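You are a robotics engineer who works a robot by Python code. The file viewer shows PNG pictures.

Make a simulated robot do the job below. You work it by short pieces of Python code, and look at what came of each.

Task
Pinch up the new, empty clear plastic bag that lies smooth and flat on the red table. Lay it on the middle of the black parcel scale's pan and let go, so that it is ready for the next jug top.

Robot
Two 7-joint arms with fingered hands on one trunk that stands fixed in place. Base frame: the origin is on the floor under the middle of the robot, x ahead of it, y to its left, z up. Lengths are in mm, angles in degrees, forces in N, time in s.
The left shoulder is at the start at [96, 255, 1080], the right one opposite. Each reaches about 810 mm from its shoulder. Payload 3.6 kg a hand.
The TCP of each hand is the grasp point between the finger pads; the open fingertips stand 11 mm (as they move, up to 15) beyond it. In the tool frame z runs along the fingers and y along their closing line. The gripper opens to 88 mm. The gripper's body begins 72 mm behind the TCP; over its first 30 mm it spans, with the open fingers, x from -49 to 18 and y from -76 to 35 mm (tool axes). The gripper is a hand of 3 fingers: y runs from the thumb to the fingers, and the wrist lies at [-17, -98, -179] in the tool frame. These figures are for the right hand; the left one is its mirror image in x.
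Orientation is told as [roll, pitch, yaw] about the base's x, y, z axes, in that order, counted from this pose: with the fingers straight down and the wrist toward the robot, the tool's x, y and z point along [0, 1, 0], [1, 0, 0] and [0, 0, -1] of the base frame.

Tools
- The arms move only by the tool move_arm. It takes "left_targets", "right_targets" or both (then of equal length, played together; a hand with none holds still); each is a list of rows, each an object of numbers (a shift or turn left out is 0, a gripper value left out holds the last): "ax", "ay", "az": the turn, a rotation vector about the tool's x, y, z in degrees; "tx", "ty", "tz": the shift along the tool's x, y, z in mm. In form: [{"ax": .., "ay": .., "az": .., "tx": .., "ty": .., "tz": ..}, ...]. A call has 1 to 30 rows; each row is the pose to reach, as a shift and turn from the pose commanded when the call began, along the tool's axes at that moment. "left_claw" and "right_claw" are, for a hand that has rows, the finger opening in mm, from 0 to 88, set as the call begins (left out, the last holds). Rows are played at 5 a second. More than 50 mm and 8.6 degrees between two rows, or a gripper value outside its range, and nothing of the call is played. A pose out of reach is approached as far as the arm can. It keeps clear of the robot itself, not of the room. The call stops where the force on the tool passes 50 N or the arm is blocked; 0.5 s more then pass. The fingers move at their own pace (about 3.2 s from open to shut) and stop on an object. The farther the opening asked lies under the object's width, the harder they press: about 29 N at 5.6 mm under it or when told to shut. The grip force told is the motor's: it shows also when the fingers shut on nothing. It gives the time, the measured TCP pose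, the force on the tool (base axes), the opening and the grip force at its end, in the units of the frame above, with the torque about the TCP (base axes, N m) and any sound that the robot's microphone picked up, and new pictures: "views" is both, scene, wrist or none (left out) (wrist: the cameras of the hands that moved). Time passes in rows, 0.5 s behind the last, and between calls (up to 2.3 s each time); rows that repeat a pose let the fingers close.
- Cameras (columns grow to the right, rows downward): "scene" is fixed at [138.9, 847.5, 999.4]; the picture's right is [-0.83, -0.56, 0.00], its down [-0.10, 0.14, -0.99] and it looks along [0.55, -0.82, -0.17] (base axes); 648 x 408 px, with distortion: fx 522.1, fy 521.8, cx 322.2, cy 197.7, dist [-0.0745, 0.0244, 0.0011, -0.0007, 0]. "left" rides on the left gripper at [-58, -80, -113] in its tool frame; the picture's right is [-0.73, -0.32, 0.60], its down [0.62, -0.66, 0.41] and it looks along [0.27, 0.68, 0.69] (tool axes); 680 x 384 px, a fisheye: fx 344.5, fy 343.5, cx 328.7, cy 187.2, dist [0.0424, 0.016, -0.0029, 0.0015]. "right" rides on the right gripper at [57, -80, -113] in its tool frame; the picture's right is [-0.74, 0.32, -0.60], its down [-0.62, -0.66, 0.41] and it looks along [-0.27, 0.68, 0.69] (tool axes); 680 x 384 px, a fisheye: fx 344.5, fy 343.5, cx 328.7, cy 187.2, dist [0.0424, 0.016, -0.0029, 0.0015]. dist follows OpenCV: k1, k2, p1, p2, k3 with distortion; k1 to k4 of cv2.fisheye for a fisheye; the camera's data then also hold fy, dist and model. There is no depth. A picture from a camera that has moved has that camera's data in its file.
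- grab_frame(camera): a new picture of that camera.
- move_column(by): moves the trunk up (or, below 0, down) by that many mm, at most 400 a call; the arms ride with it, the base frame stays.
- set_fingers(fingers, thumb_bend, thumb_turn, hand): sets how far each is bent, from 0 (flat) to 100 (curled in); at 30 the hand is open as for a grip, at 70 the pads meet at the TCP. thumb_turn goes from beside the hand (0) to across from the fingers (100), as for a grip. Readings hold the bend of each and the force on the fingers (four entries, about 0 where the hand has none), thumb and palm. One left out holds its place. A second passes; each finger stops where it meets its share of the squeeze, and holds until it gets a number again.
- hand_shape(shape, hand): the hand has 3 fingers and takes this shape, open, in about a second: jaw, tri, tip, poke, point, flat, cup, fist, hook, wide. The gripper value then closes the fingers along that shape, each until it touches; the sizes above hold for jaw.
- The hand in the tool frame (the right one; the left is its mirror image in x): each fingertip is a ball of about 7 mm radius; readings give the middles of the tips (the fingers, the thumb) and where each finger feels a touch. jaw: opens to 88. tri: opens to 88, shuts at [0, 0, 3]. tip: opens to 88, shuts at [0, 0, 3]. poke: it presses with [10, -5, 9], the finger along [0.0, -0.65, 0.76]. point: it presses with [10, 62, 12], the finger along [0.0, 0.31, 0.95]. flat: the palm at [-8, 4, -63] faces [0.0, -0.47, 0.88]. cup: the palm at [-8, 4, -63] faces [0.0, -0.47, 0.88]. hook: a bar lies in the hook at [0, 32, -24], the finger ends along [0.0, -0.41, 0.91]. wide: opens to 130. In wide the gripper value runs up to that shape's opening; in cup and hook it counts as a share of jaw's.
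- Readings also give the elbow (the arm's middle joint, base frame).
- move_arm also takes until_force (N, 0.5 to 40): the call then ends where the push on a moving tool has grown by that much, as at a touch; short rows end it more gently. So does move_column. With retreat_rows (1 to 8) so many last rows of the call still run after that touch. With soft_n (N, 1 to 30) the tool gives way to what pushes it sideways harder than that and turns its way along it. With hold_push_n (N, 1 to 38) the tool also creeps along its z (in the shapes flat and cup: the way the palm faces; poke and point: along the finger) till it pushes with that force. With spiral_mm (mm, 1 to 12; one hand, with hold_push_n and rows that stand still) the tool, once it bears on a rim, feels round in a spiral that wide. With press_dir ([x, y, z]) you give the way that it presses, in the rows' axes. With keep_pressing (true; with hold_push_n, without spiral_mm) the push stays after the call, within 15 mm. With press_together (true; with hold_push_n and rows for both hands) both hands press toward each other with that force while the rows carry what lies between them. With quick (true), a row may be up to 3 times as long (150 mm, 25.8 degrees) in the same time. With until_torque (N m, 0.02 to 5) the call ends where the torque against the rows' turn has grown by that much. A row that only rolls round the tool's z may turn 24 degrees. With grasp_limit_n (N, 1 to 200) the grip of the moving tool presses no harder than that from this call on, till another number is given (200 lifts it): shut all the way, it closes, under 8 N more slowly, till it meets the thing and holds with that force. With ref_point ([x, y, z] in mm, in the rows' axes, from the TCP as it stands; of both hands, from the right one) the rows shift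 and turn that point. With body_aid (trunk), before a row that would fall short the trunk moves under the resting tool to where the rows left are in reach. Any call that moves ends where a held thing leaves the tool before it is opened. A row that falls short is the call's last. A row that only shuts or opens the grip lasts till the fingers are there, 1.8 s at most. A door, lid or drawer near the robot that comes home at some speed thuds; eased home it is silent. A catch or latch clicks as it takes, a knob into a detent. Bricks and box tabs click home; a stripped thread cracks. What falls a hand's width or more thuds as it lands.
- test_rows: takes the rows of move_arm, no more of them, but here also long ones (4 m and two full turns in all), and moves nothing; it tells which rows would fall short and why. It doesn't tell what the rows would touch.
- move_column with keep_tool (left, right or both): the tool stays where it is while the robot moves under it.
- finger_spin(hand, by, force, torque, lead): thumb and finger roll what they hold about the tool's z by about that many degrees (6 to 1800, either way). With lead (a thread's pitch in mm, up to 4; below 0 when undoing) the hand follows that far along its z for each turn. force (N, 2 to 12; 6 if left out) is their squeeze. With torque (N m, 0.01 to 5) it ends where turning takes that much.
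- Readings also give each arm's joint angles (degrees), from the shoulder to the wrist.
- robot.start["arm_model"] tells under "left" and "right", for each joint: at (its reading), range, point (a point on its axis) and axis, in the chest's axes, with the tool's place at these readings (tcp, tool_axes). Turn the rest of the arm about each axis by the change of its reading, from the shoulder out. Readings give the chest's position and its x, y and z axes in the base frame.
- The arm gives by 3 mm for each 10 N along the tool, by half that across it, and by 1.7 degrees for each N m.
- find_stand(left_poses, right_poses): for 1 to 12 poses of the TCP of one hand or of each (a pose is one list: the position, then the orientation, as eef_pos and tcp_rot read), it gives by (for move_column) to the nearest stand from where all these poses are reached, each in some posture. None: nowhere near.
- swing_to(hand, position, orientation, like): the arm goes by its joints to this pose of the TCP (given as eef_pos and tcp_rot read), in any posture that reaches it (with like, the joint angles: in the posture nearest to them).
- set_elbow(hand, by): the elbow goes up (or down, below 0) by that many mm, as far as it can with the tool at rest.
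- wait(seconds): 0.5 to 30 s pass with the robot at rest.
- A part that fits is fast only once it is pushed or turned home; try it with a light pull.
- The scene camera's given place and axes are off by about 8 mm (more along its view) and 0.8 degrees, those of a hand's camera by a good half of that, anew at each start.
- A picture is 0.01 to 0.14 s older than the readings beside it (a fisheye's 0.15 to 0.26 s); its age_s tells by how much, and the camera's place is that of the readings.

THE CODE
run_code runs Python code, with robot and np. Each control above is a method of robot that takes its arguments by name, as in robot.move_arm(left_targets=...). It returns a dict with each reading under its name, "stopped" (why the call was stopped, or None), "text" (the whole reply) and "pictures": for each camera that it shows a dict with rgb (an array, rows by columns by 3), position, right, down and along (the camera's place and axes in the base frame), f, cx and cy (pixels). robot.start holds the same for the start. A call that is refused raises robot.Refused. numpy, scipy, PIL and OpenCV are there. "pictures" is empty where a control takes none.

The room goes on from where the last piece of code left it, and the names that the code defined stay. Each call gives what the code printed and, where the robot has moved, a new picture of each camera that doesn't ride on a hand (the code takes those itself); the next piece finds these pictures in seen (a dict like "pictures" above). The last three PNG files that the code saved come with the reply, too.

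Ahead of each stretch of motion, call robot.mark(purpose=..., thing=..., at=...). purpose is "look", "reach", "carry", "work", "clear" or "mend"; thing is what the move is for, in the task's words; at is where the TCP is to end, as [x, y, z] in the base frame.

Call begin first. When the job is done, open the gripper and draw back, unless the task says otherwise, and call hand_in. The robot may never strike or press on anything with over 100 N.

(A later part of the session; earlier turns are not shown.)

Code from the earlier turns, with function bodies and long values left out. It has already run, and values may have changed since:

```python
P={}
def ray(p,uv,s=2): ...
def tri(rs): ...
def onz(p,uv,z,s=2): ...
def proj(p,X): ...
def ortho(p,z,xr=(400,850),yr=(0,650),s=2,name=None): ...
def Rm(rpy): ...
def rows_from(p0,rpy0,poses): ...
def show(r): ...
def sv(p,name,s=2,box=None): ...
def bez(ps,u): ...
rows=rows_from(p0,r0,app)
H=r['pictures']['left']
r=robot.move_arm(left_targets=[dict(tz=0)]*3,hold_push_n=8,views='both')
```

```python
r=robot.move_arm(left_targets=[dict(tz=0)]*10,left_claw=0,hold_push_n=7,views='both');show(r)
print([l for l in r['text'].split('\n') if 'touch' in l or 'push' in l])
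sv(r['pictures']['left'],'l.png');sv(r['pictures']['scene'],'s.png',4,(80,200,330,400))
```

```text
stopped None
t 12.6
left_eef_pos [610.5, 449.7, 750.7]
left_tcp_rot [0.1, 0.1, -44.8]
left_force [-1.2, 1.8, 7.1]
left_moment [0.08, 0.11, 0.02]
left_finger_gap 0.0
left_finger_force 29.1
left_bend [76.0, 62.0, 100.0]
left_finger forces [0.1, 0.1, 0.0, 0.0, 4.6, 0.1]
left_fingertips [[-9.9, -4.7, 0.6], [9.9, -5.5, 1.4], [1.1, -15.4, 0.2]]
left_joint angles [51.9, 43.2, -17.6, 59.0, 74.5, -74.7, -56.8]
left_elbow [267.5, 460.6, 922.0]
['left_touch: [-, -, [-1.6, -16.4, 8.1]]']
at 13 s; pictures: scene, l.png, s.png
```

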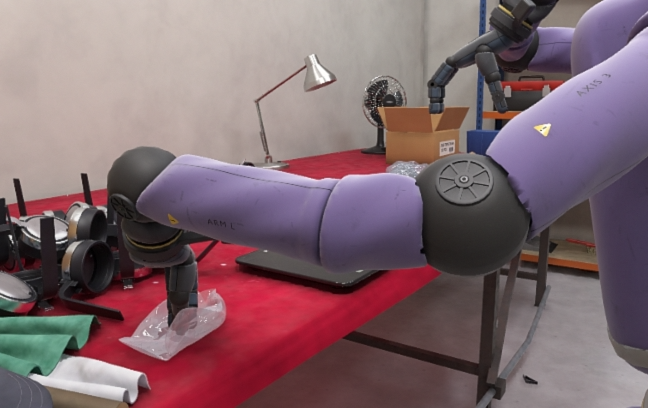

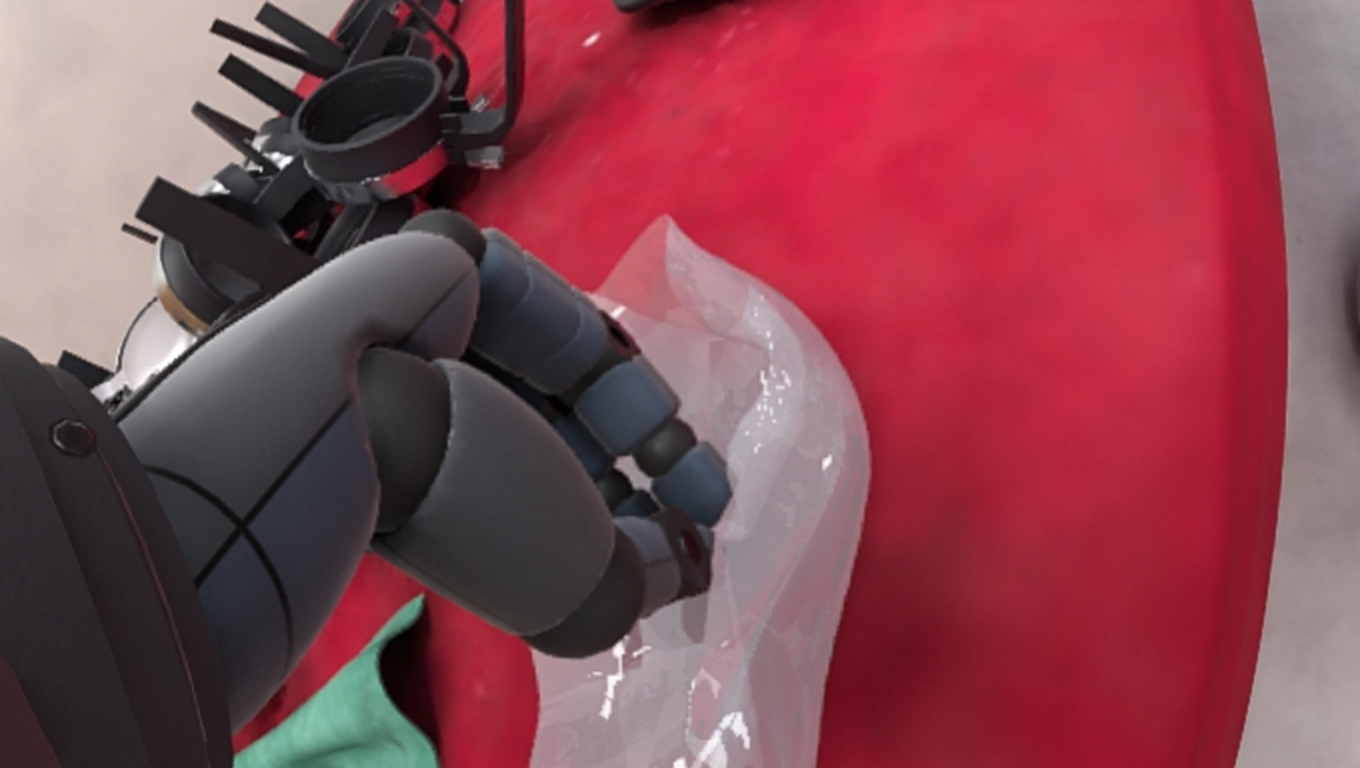

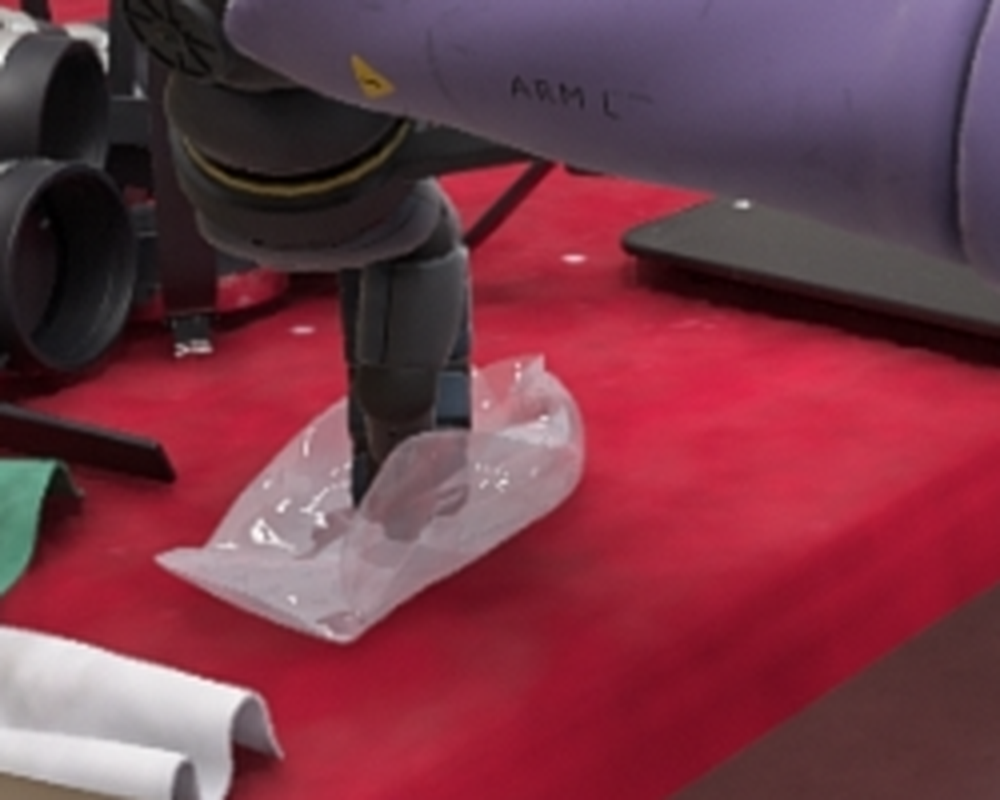

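```python
robot.mark(purpose='carry',thing='clear plastic bag',at=[622,168,772])
p0=np.array(r['left_eef_pos']);r0=r['left_tcp_rot']
path=[([610.5,449.7,755],[0,0,-45]),([610.5,449.7,763],[0,0,-45]),([610.5,449,776],[0,0,-45]),([611,447,792],[0,0,-44]),([611,442,808],[0,0,-43]),([611,434,822],[0,0,-42]),([612,425,830],[0,0,-40])]
r=robot.move_arm(left_targets=rows_from(p0,r0,path),views='both');show(r)
print([l for l in r['text'].split('\n') if 'touch' in l or 'push' in l])
sv(r['pictures']['left'],'l.png');sv(r['pictures']['scene'],'s.png',4,(80,180,330,380))
g=robot.grab_frame(camera='right')['pictures']['right'];sv(g,'r.png')
```

```text
stopped None
t 14.5
left_eef_pos [612.3, 423.5, 826.7]
left_tcp_rot [-0.3, -0.2, -40.1]
left_force [-0.4, 0.1, 0.8]
left_moment [0.02, -0.01, -0.02]
left_finger_gap 0.0
left_finger_force 29.2
left_bend [76.0, 62.0, 100.0]
left_finger forces [0.0, 0.1, 0.0, 0.0, 0.1, 0.1]
left_fingertips [[-9.9, -4.7, 0.6], [9.9, -5.5, 1.4], [1.5, -12.9, 0.9]]
left_joint angles [53.3, 46.3, -16.8, 73.6, 72.1, -79.7, -39.0]
left_elbow [266.6, 471.6, 935.0]
[]
at 14 s; pictures: scene, l.png, s.png, r.png
```

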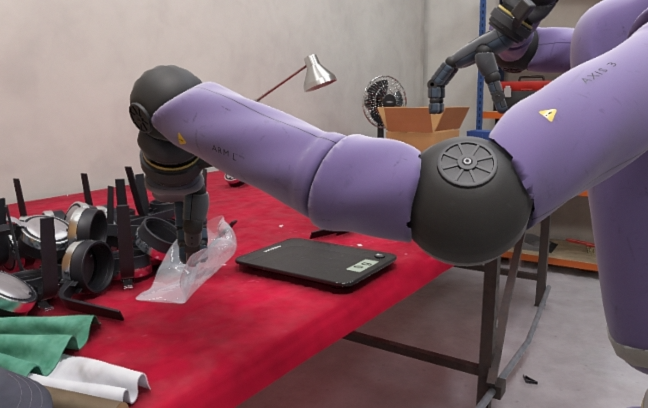

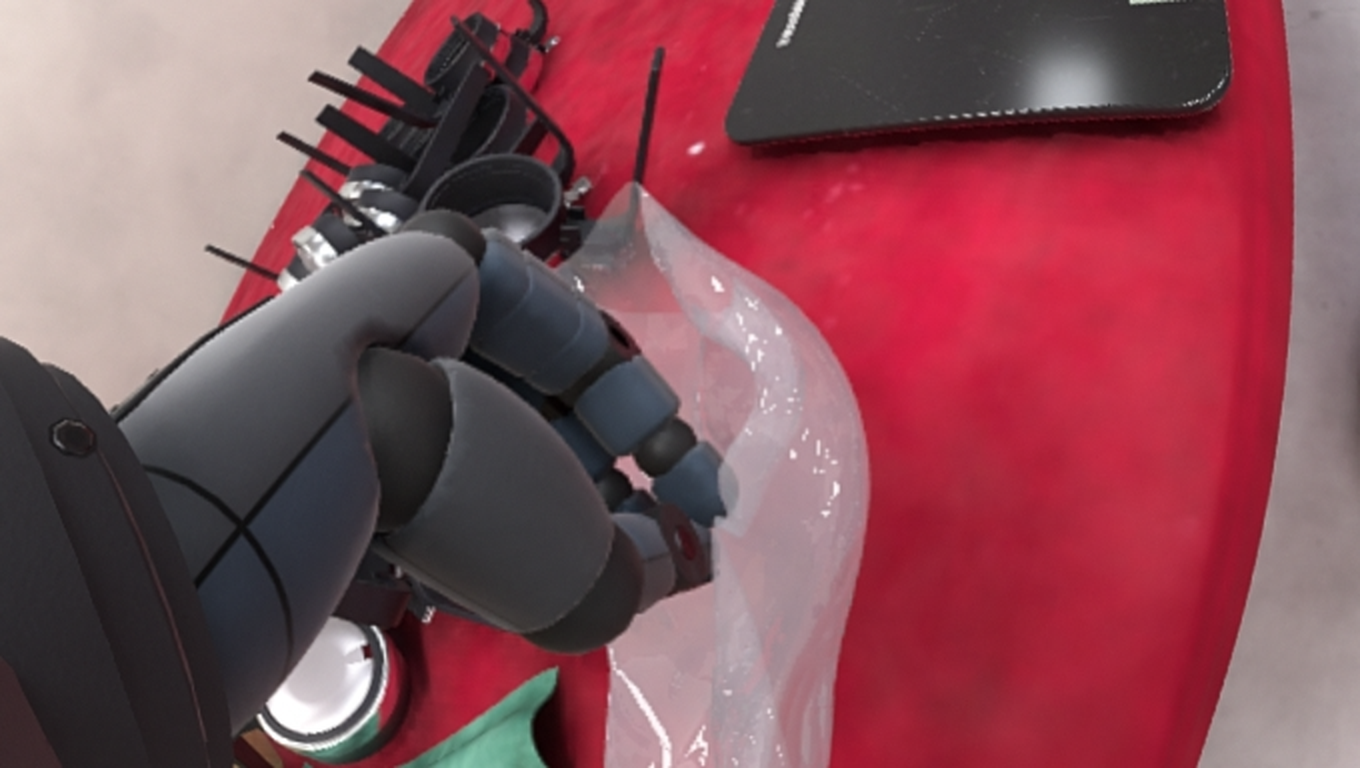

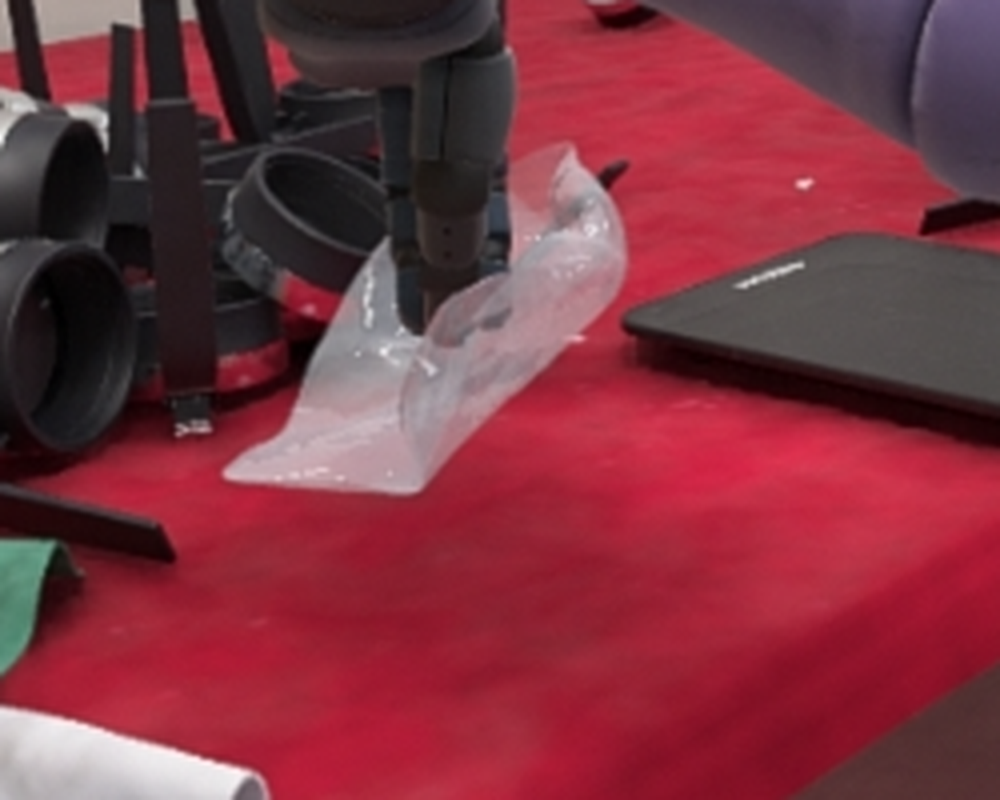

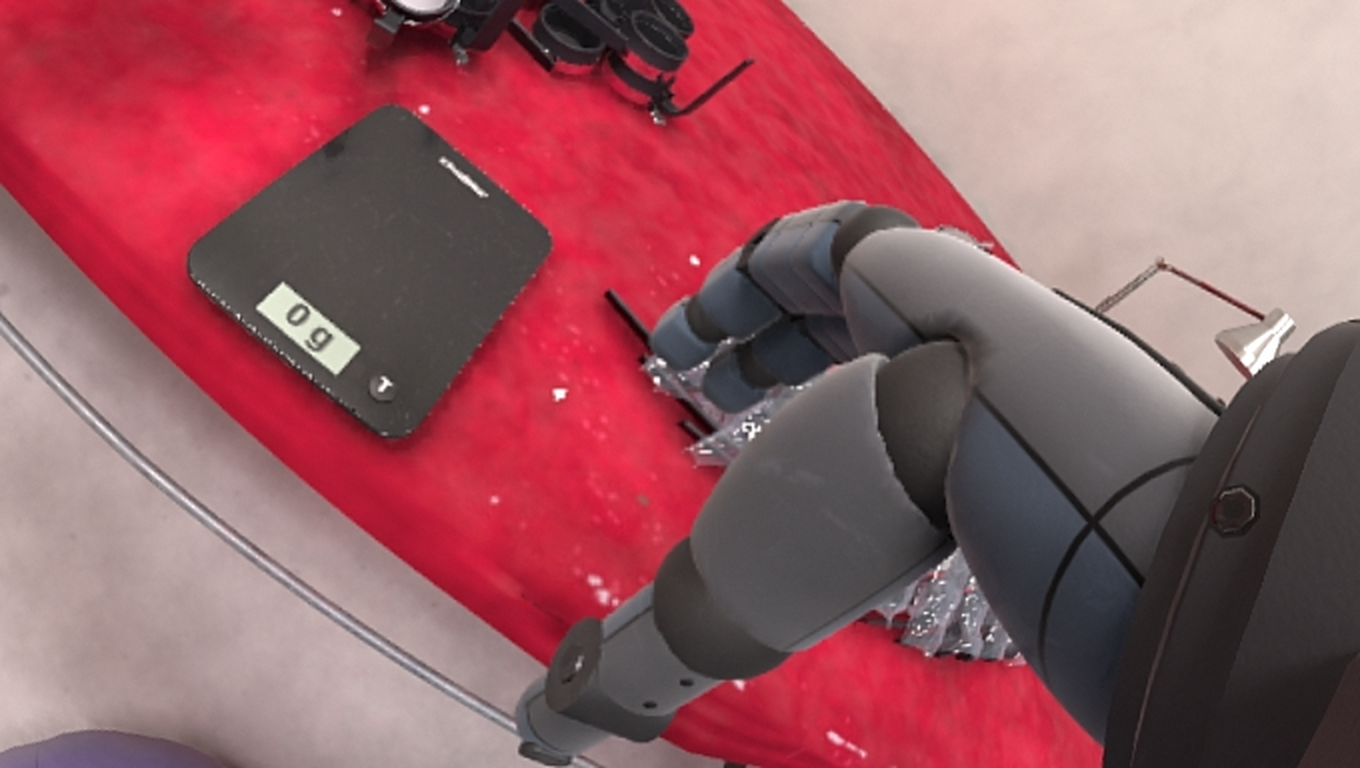

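```python
p0=np.array(r['left_eef_pos']);r0=r['left_tcp_rot']
N=14
us=[(1-np.cos(np.pi*i/N))/2 for i in range(1,N+1)]
path=[(bez([p0,[616,330,850],[624,175,850],[624,168,806]],u),[0,0,-40*(1-u)]) for u in us]
r=robot.move_arm(left_targets=rows_from(p0,r0,path),views='both');show(r)
sv(r['pictures']['left'],'l.png');sv(r['pictures']['scene'],'s.png',4,(200,150,450,330))
g=robot.grab_frame(camera='right')['pictures']['right'];sv(g,'r.png',4,(50,20,350,250))
```

```text
stopped None
t 17.7
left_eef_pos [622.0, 167.3, 804.3]
left_tcp_rot [0.2, 0.0, 0.1]
left_force [0.4, -0.3, 0.0]
left_moment [-0.01, 0.0, -0.01]
left_finger_gap 0.0
left_finger_force 28.8
left_bend [76.0, 63.0, 100.0]
left_finger forces [0.0, 0.1, 0.1, 0.0, 0.0, 0.0]
left_fingertips [[-9.9, -4.7, 0.6], [9.9, -5.5, 1.4], [2.4, -12.7, 1.7]]
left_joint angles [52.5, 20.0, -35.9, 97.1, 18.3, -88.5, 36.0]
left_elbow [309.5, 342.5, 870.9]
at 18 s; pictures: scene, l.png, s.png, r.png
```

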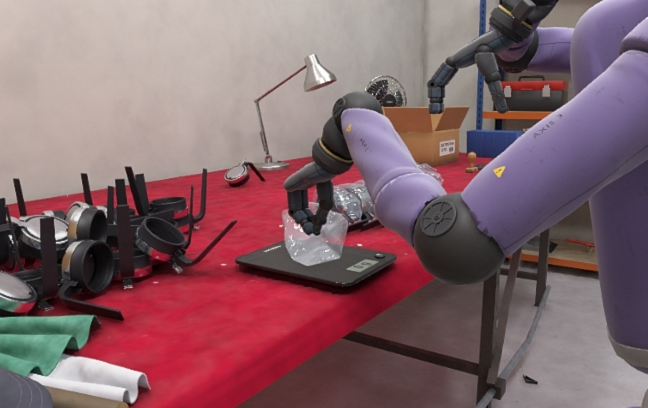

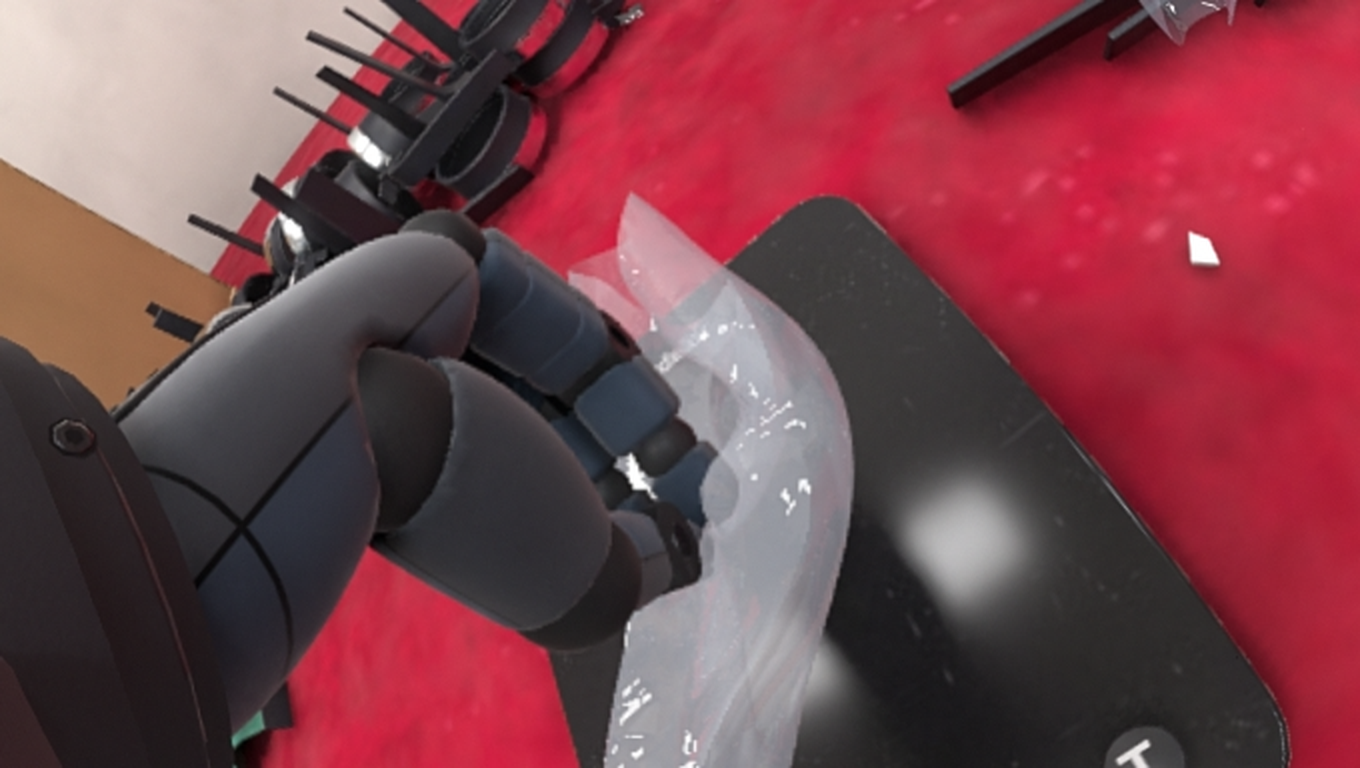

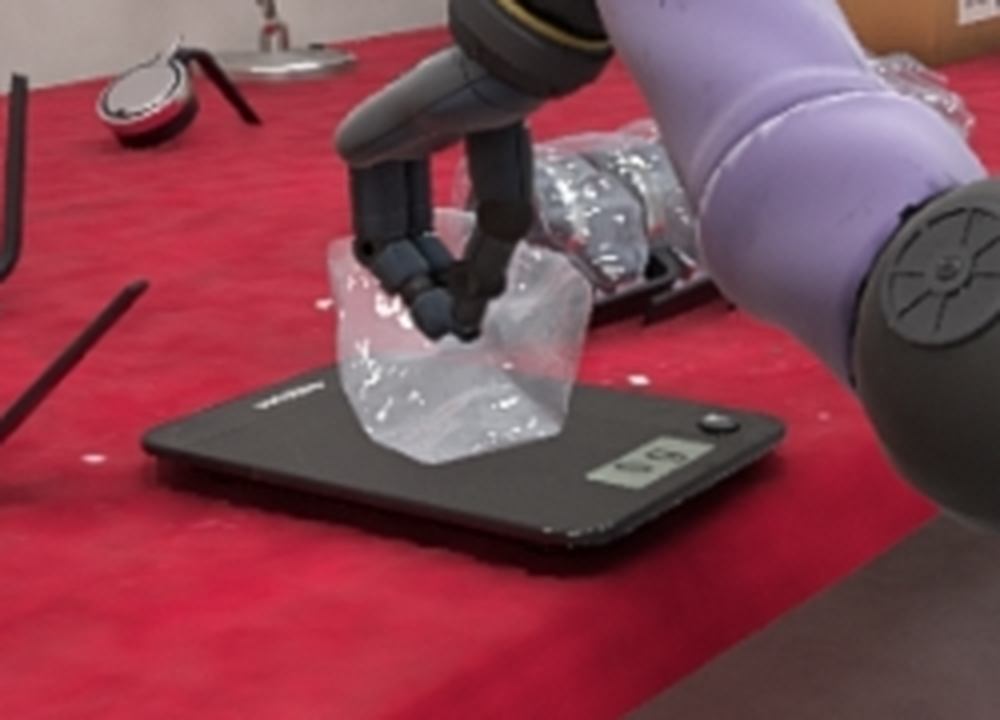

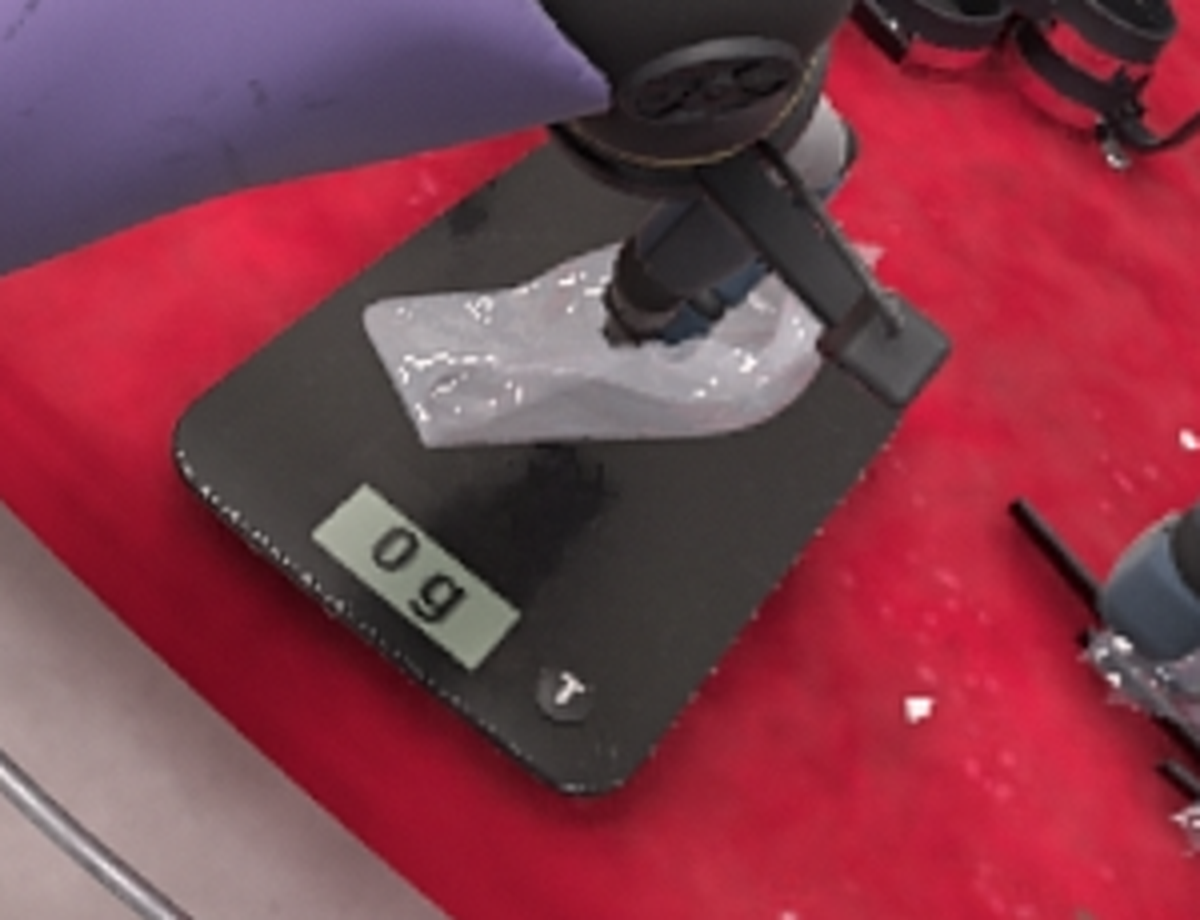

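```python
L=robot.grab_frame(camera='left')['pictures']['left'];S=robot.grab_frame(camera='scene')['pictures']['scene'];G=g
def rr(u,v): return ray(G,(u+200,v+80),4)
def rs(u,v): return ray(S,(u+800,v+600),4)
for n,a in dict(D=(368,308),C=(425,445),B=(878,250)).items():
    for b in [(425,462),(560,432),(590,280),(525,243),(332,243),(440,210),(470,210)]:
        print(n,b,*tri([rr(*a),rs(*b)]))
print('B',tri([rr(878,250),ray(L,(632,193))]))
print('A',tri([rs(332,243),ray(L,(570,268))]))
print('btn',tri([rr(568,688),ray(L,(1140,755)),ray(P['left'],(1182,43))]))
print('chip',tri([rr(918,708),ray(L,(1202,250))]))
ortho(G,795,(480,760),(40,300),3,'a.png');ortho(L,757,(480,760),(40,300),3,'b.png');sv(S,'s.png',8,(260,180,370,280))
```

```text
D (425, 462) [581.6 236.7 765.1] [1.4, 1.4]
D (560, 432) [546.  219.9 789.1] [13.8, 13.8]
D (590, 280) [528.1 208.2 837.1] [0.4, 0.4]
D (525, 243) [540.5 214.  841.5] [13.8, 13.8]
D (332, 243) [584.2 238.9 823.3] [41.0, 41.0]
D (440, 210) [557.2 223.3 843.3] [29.6, 29.6]
D (470, 210) [550.4 219.4 846.1] [25.4, 25.4]
C (425, 462) [588.6 205.  745.8] [17.6, 17.6]
C (560, 432) [552.2 190.2 771.2] [0.1, 0.1]
C (590, 280) [531.9 182.4 824.3] [12.9, 12.9]
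C (525, 243) [543.8 188.4 829.9] [27.0, 27.0]
C (332, 243) [586.7 211.7 812.1] [56.9, 56.9]
C (440, 210) [559.7 197.6 832.8] [43.7, 43.7]
C (470, 210) [553.  194.  835.5] [39.1, 39.1]
B (425, 462) [696.3 125.7 756.1] [45.5, 45.5]
B (560, 432) [635.1 121.7 789.8] [57.5, 57.5]
B (590, 280) [607.9 119.3 840.4] [35.3, 35.3]
B (525, 243) [628.7 121.9 842.3] [20.7, 20.7]
B (332, 243) [704.4 132.4 814.5] [5.8, 5.8]
B (440, 210) [656.9 126.7 840.9] [3.8, 3.8]
B (470, 210) [645.4 125.1 845. ] [7.8, 7.8]
B (array([663.6, 127.5, 840.5]), [0.5, 0.5])
A (array([688.8, 156.4, 823.2]), [1.8, 1.8])
btn (array([530.8, 113.6, 755.3]), [1.0, 2.5, 2.4])
chip (array([623.5,  17.3, 731.3]), [0.4, 0.4])
at 18 s; pictures: a.png, b.png, s.png
```

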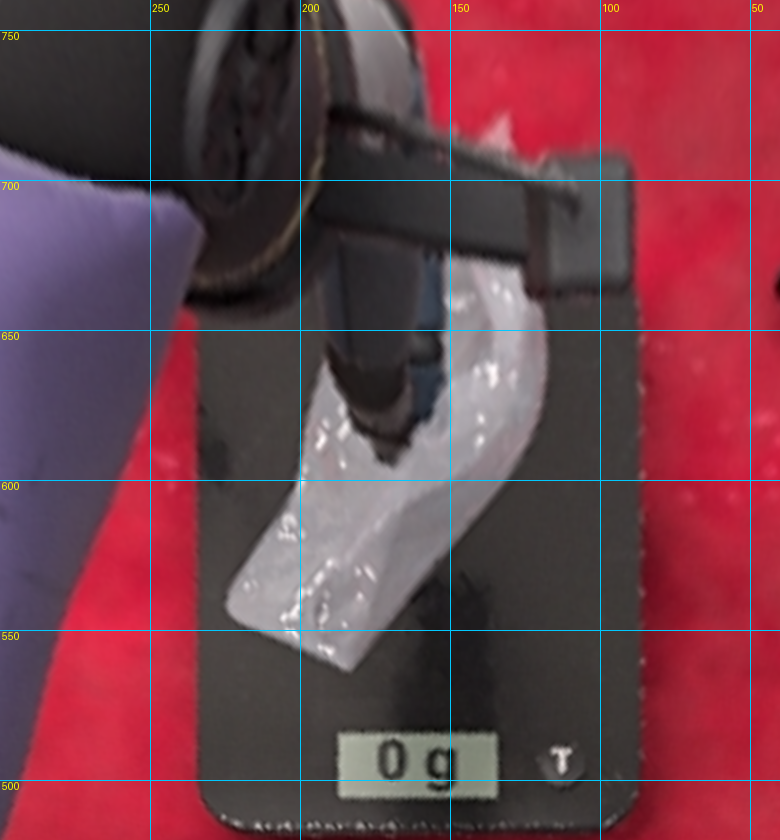

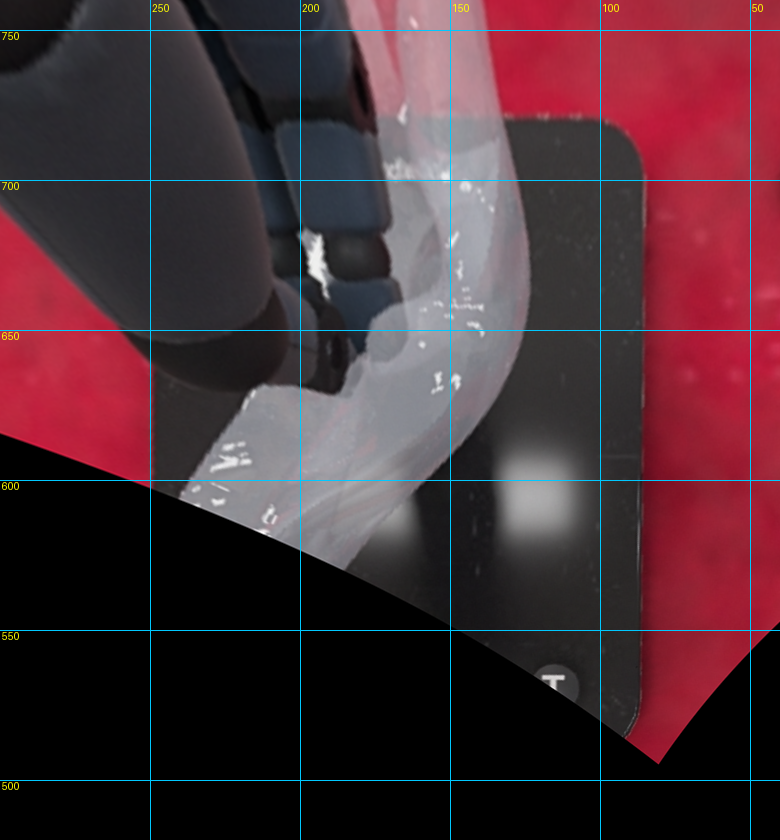

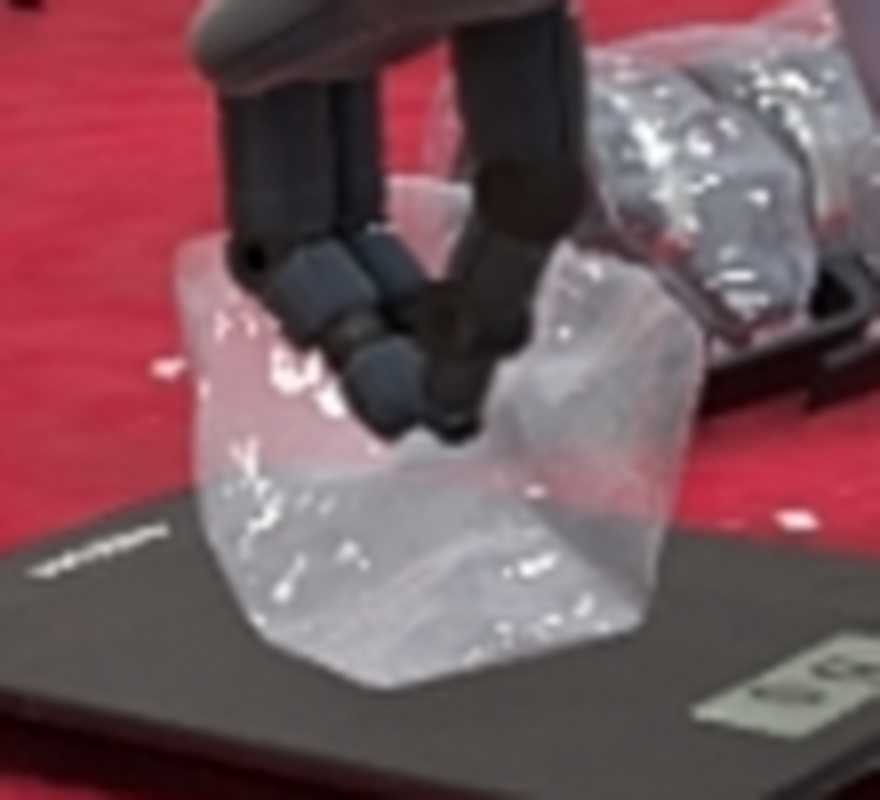

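```python
robot.mark(purpose='carry',thing='clear plastic bag',at=[627,171,772])
p0=np.array(r['left_eef_pos']);r0=r['left_tcp_rot']
N=8
us=[(1-np.cos(np.pi*i/N))/2 for i in range(1,N+1)]
path=[(bez([p0,[627,171,798],[627,171,772]],u),[0,0,18*(1-(1-u)**2)]) for u in us]
rows=rows_from(p0,r0,path)
t=robot.test_rows(left_targets=rows)['text'];print(t)
if 'every row is in reach' in t:
    r=robot.move_arm(left_targets=rows,until_force=3,views='both');show(r)
    sv(r['pictures']['left'],'l.png');sv(r['pictures']['scene'],'s.png',4,(200,150,450,330))
    g=robot.grab_frame(camera='right')['pictures']['right'];sv(g,'r.png',4,(50,20,350,250))
```

```text
every row is in reach
left fingertips at the last pose, as now bent (base frame): [[626.0, 161.0, 771.0], [620.0, 180.0, 771.0], [616.0, 171.0, 771.0]]
stopped None
t 19.9
left_eef_pos [628.3, 170.1, 772.7]
left_tcp_rot [0.1, 0.1, 17.5]
left_force [-0.4, 0.4, 2.7]
left_moment [0.03, 0.04, 0.0]
left_finger_gap 0.0
left_finger_force 28.9
left_bend [76.0, 63.0, 100.0]
left_finger forces [0.0, 0.1, 0.0, 0.1, 0.1, 0.0]
left_fingertips [[-9.9, -4.7, 0.6], [9.9, -5.5, 1.4], [2.4, -12.7, 1.7]]
left_joint angles [50.5, 15.3, -36.9, 92.1, 5.8, -91.8, 50.5]
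left_elbow [308.9, 319.6, 859.0]
at 20 s; pictures: scene, l.png, s.png, r.png
```

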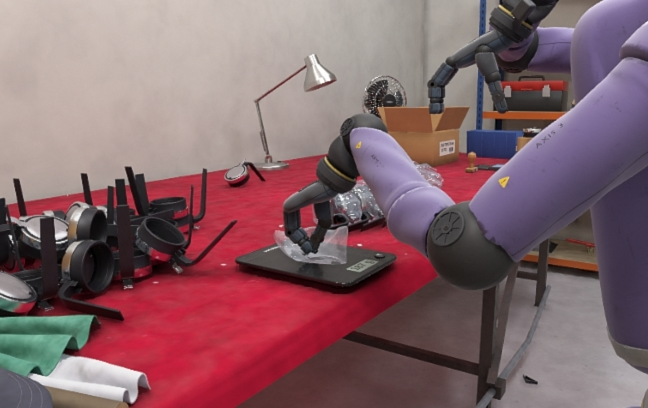

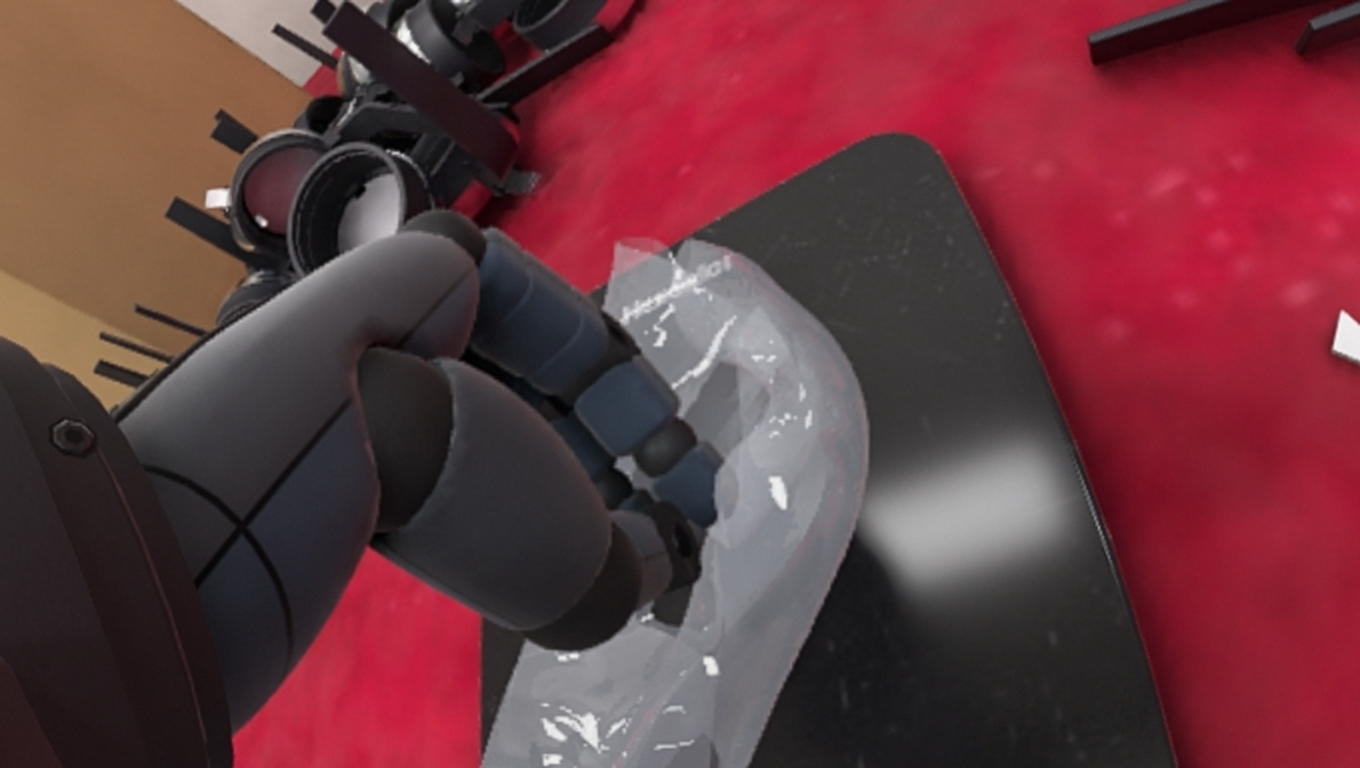

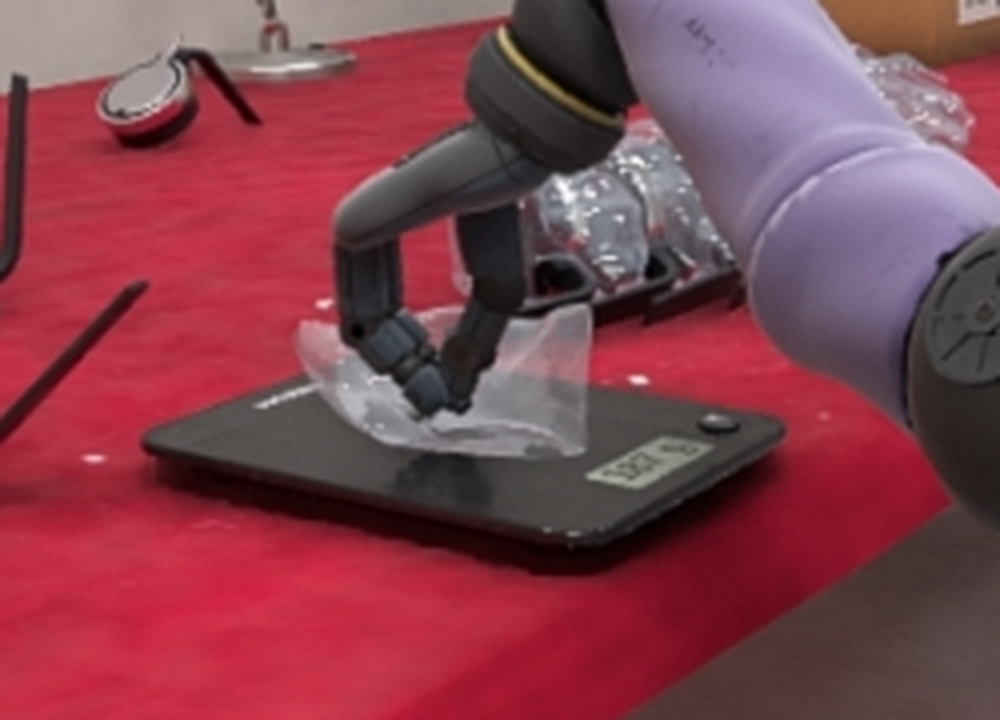

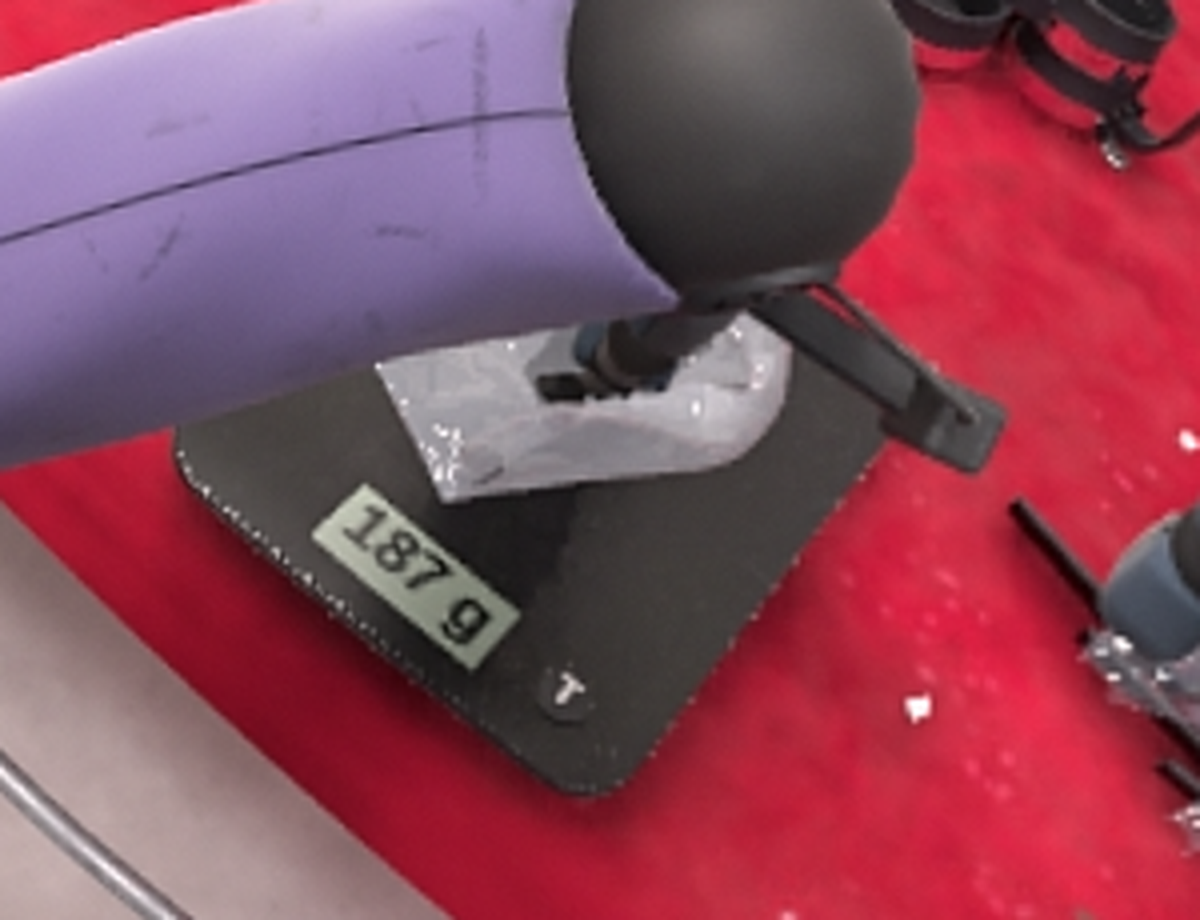

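```python
robot.mark(purpose='clear',thing='clear plastic bag',at=[628,170,778])
r=robot.move_arm(left_targets=[dict(tz=-z) for z in [0.5,1,1.5,2,2.5,3,3.5,4,4.5,5]],left_claw=58,views='both');show(r)
sv(r['pictures']['left'],'l.png');sv(r['pictures']['scene'],'s.png',4,(200,150,450,330))
g=robot.grab_frame(camera='right')['pictures']['right'];sv(g,'r.png',4,(50,20,350,250))
```

```text
stopped None
t 23.3
left_eef_pos [627.9, 171.7, 776.2]
left_tcp_rot [0.0, 0.1, 17.5]
left_force [-0.6, 0.8, -0.7]
left_moment [0.02, -0.03, 0.01]
left_finger_gap 57.5
left_finger_force 0.1
left_bend [44.0, 44.0, 99.0]
left_finger forces [0.1, 0.1, 0.1, 0.1, 0.0, 0.0]
left_fingertips [[-10.7, 36.1, 2.7], [10.5, 36.1, 2.8], [-0.5, -36.5, 3.2]]
left_joint angles [50.8, 15.3, -36.8, 92.5, 5.9, -92.4, 50.3]
left_elbow [308.5, 319.9, 860.7]
at 23 s; pictures: scene, l.png, s.png, r.png
```

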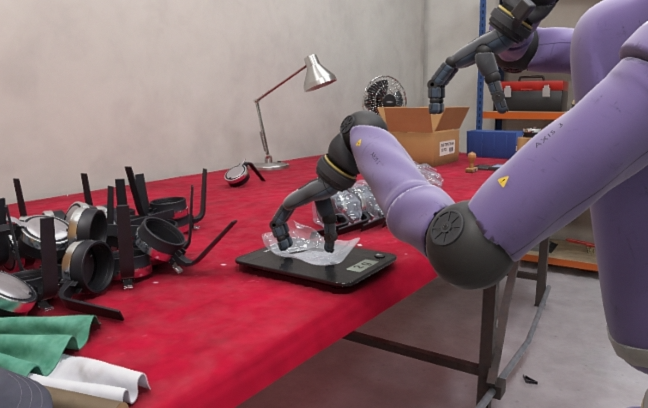

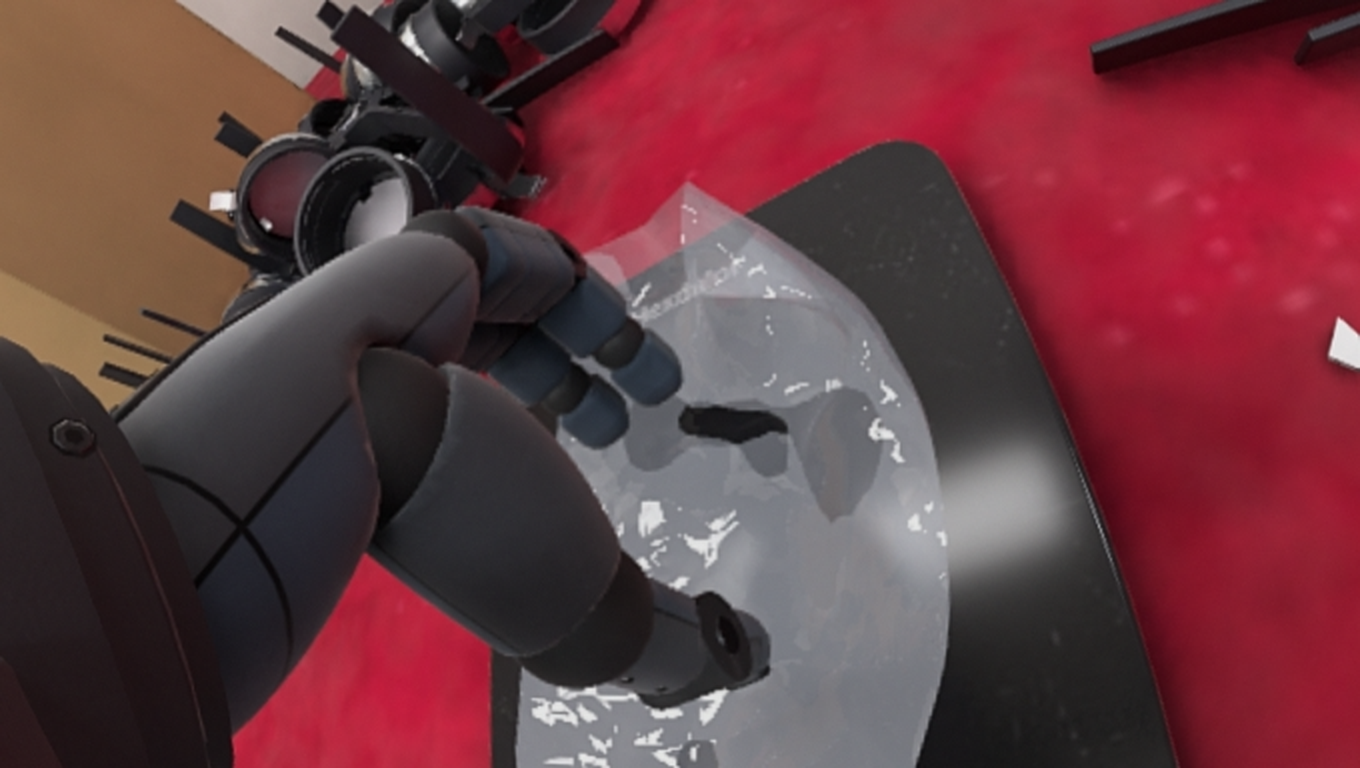

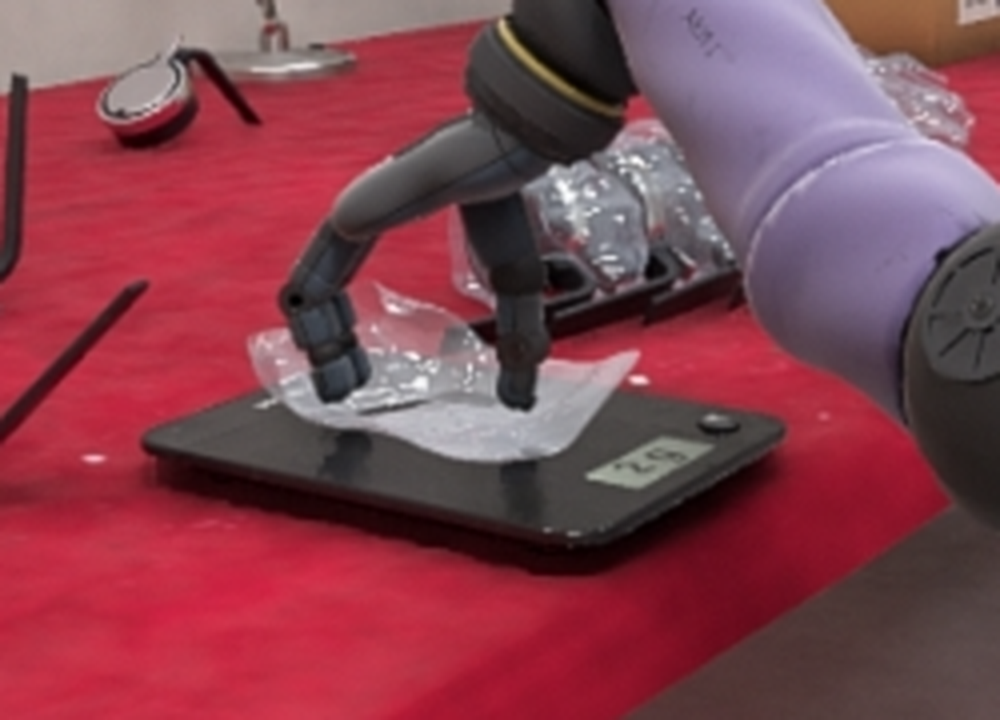

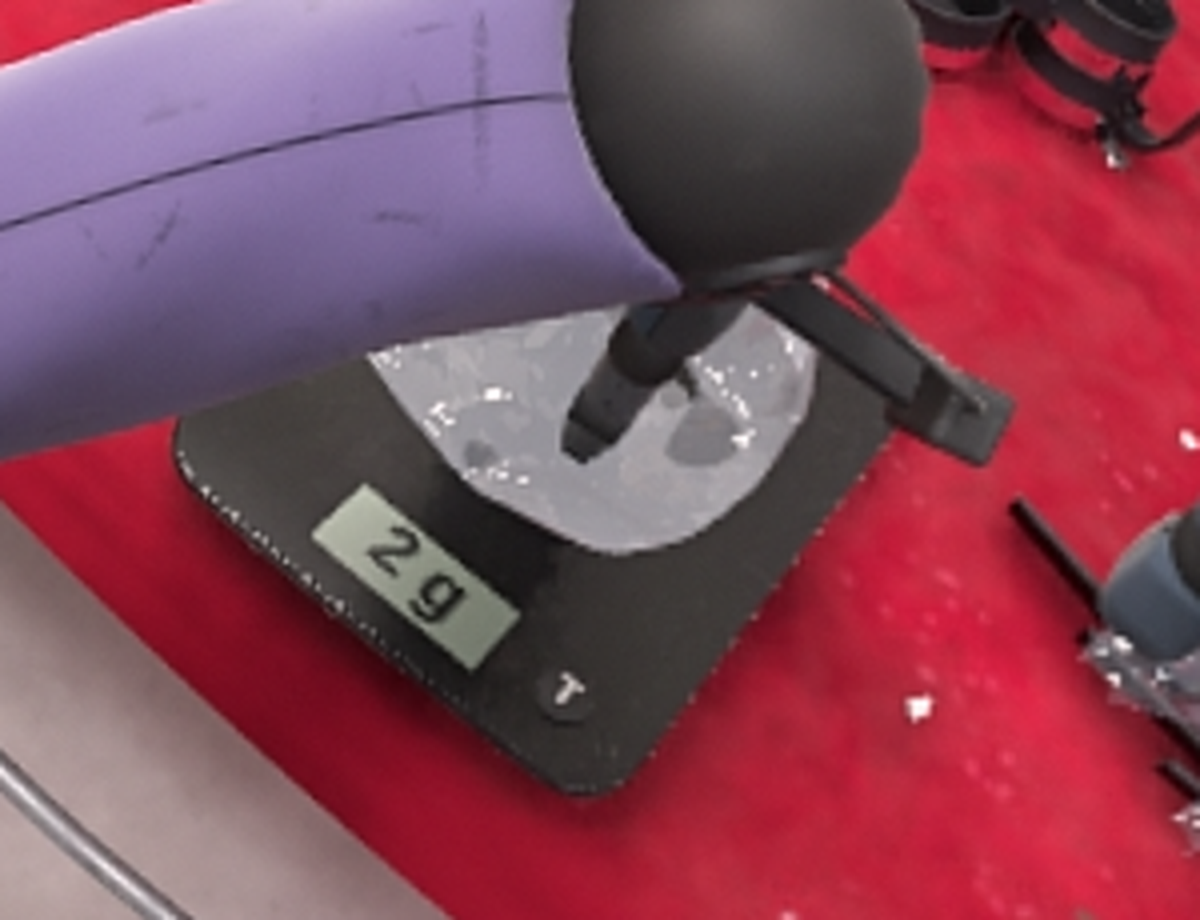

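```python
robot.mark(purpose='clear',thing='clear plastic bag',at=[545,350,910])
p0=np.array(r['left_eef_pos']);r0=r['left_tcp_rot']
N=13
us=[(1-np.cos(np.pi*i/N))/2 for i in range(1,N+1)]
path=[(bez([p0,[628,172,840],[628,185,890],[545,350,910]],u),[0,0,17.5*(1-u**1.5)]) for u in us]
rows=rows_from(p0,r0,path)
t=robot.test_rows(left_targets=rows)['text'];print(t)
if 'every row is in reach' in t:
    r=robot.move_arm(left_targets=rows,left_claw=88,views='both');show(r)
    sv(r['pictures']['left'],'l.png');sv(r['pictures']['scene'],'s.png',4,(200,150,450,330))
    g=robot.grab_frame(camera='right')['pictures']['right'];ortho(g,757,(480,780),(40,300),3,'a.png')
```

```text
every row is in reach
left fingertips at the last pose, as now bent (base frame): [[579.0, 340.0, 907.0], [579.0, 360.0, 907.0], [506.0, 350.0, 907.0]]
stopped None
t 27.0
left_eef_pos [543.5, 350.0, 909.3]
left_tcp_rot [0.0, -0.3, 0.4]
left_force [0.5, 0.3, 0.2]
left_moment [0.02, -0.01, 0.03]
left_finger_gap 79.8
left_finger_force 0.1
left_bend [30.0, 38.0, 97.0]
left_finger forces [0.1, 0.0, 0.1, 0.1, 0.0, 0.1]
left_fingertips [[-10.7, 51.7, 2.5], [9.8, 50.9, 2.6], [0.3, -51.0, 0.9]]
left_joint angles [44.0, 42.8, -7.8, 117.5, 41.6, -100.6, 24.3]
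left_elbow [246.1, 463.2, 901.8]
at 28 s; pictures: scene, l.png, s.png, a.png
```

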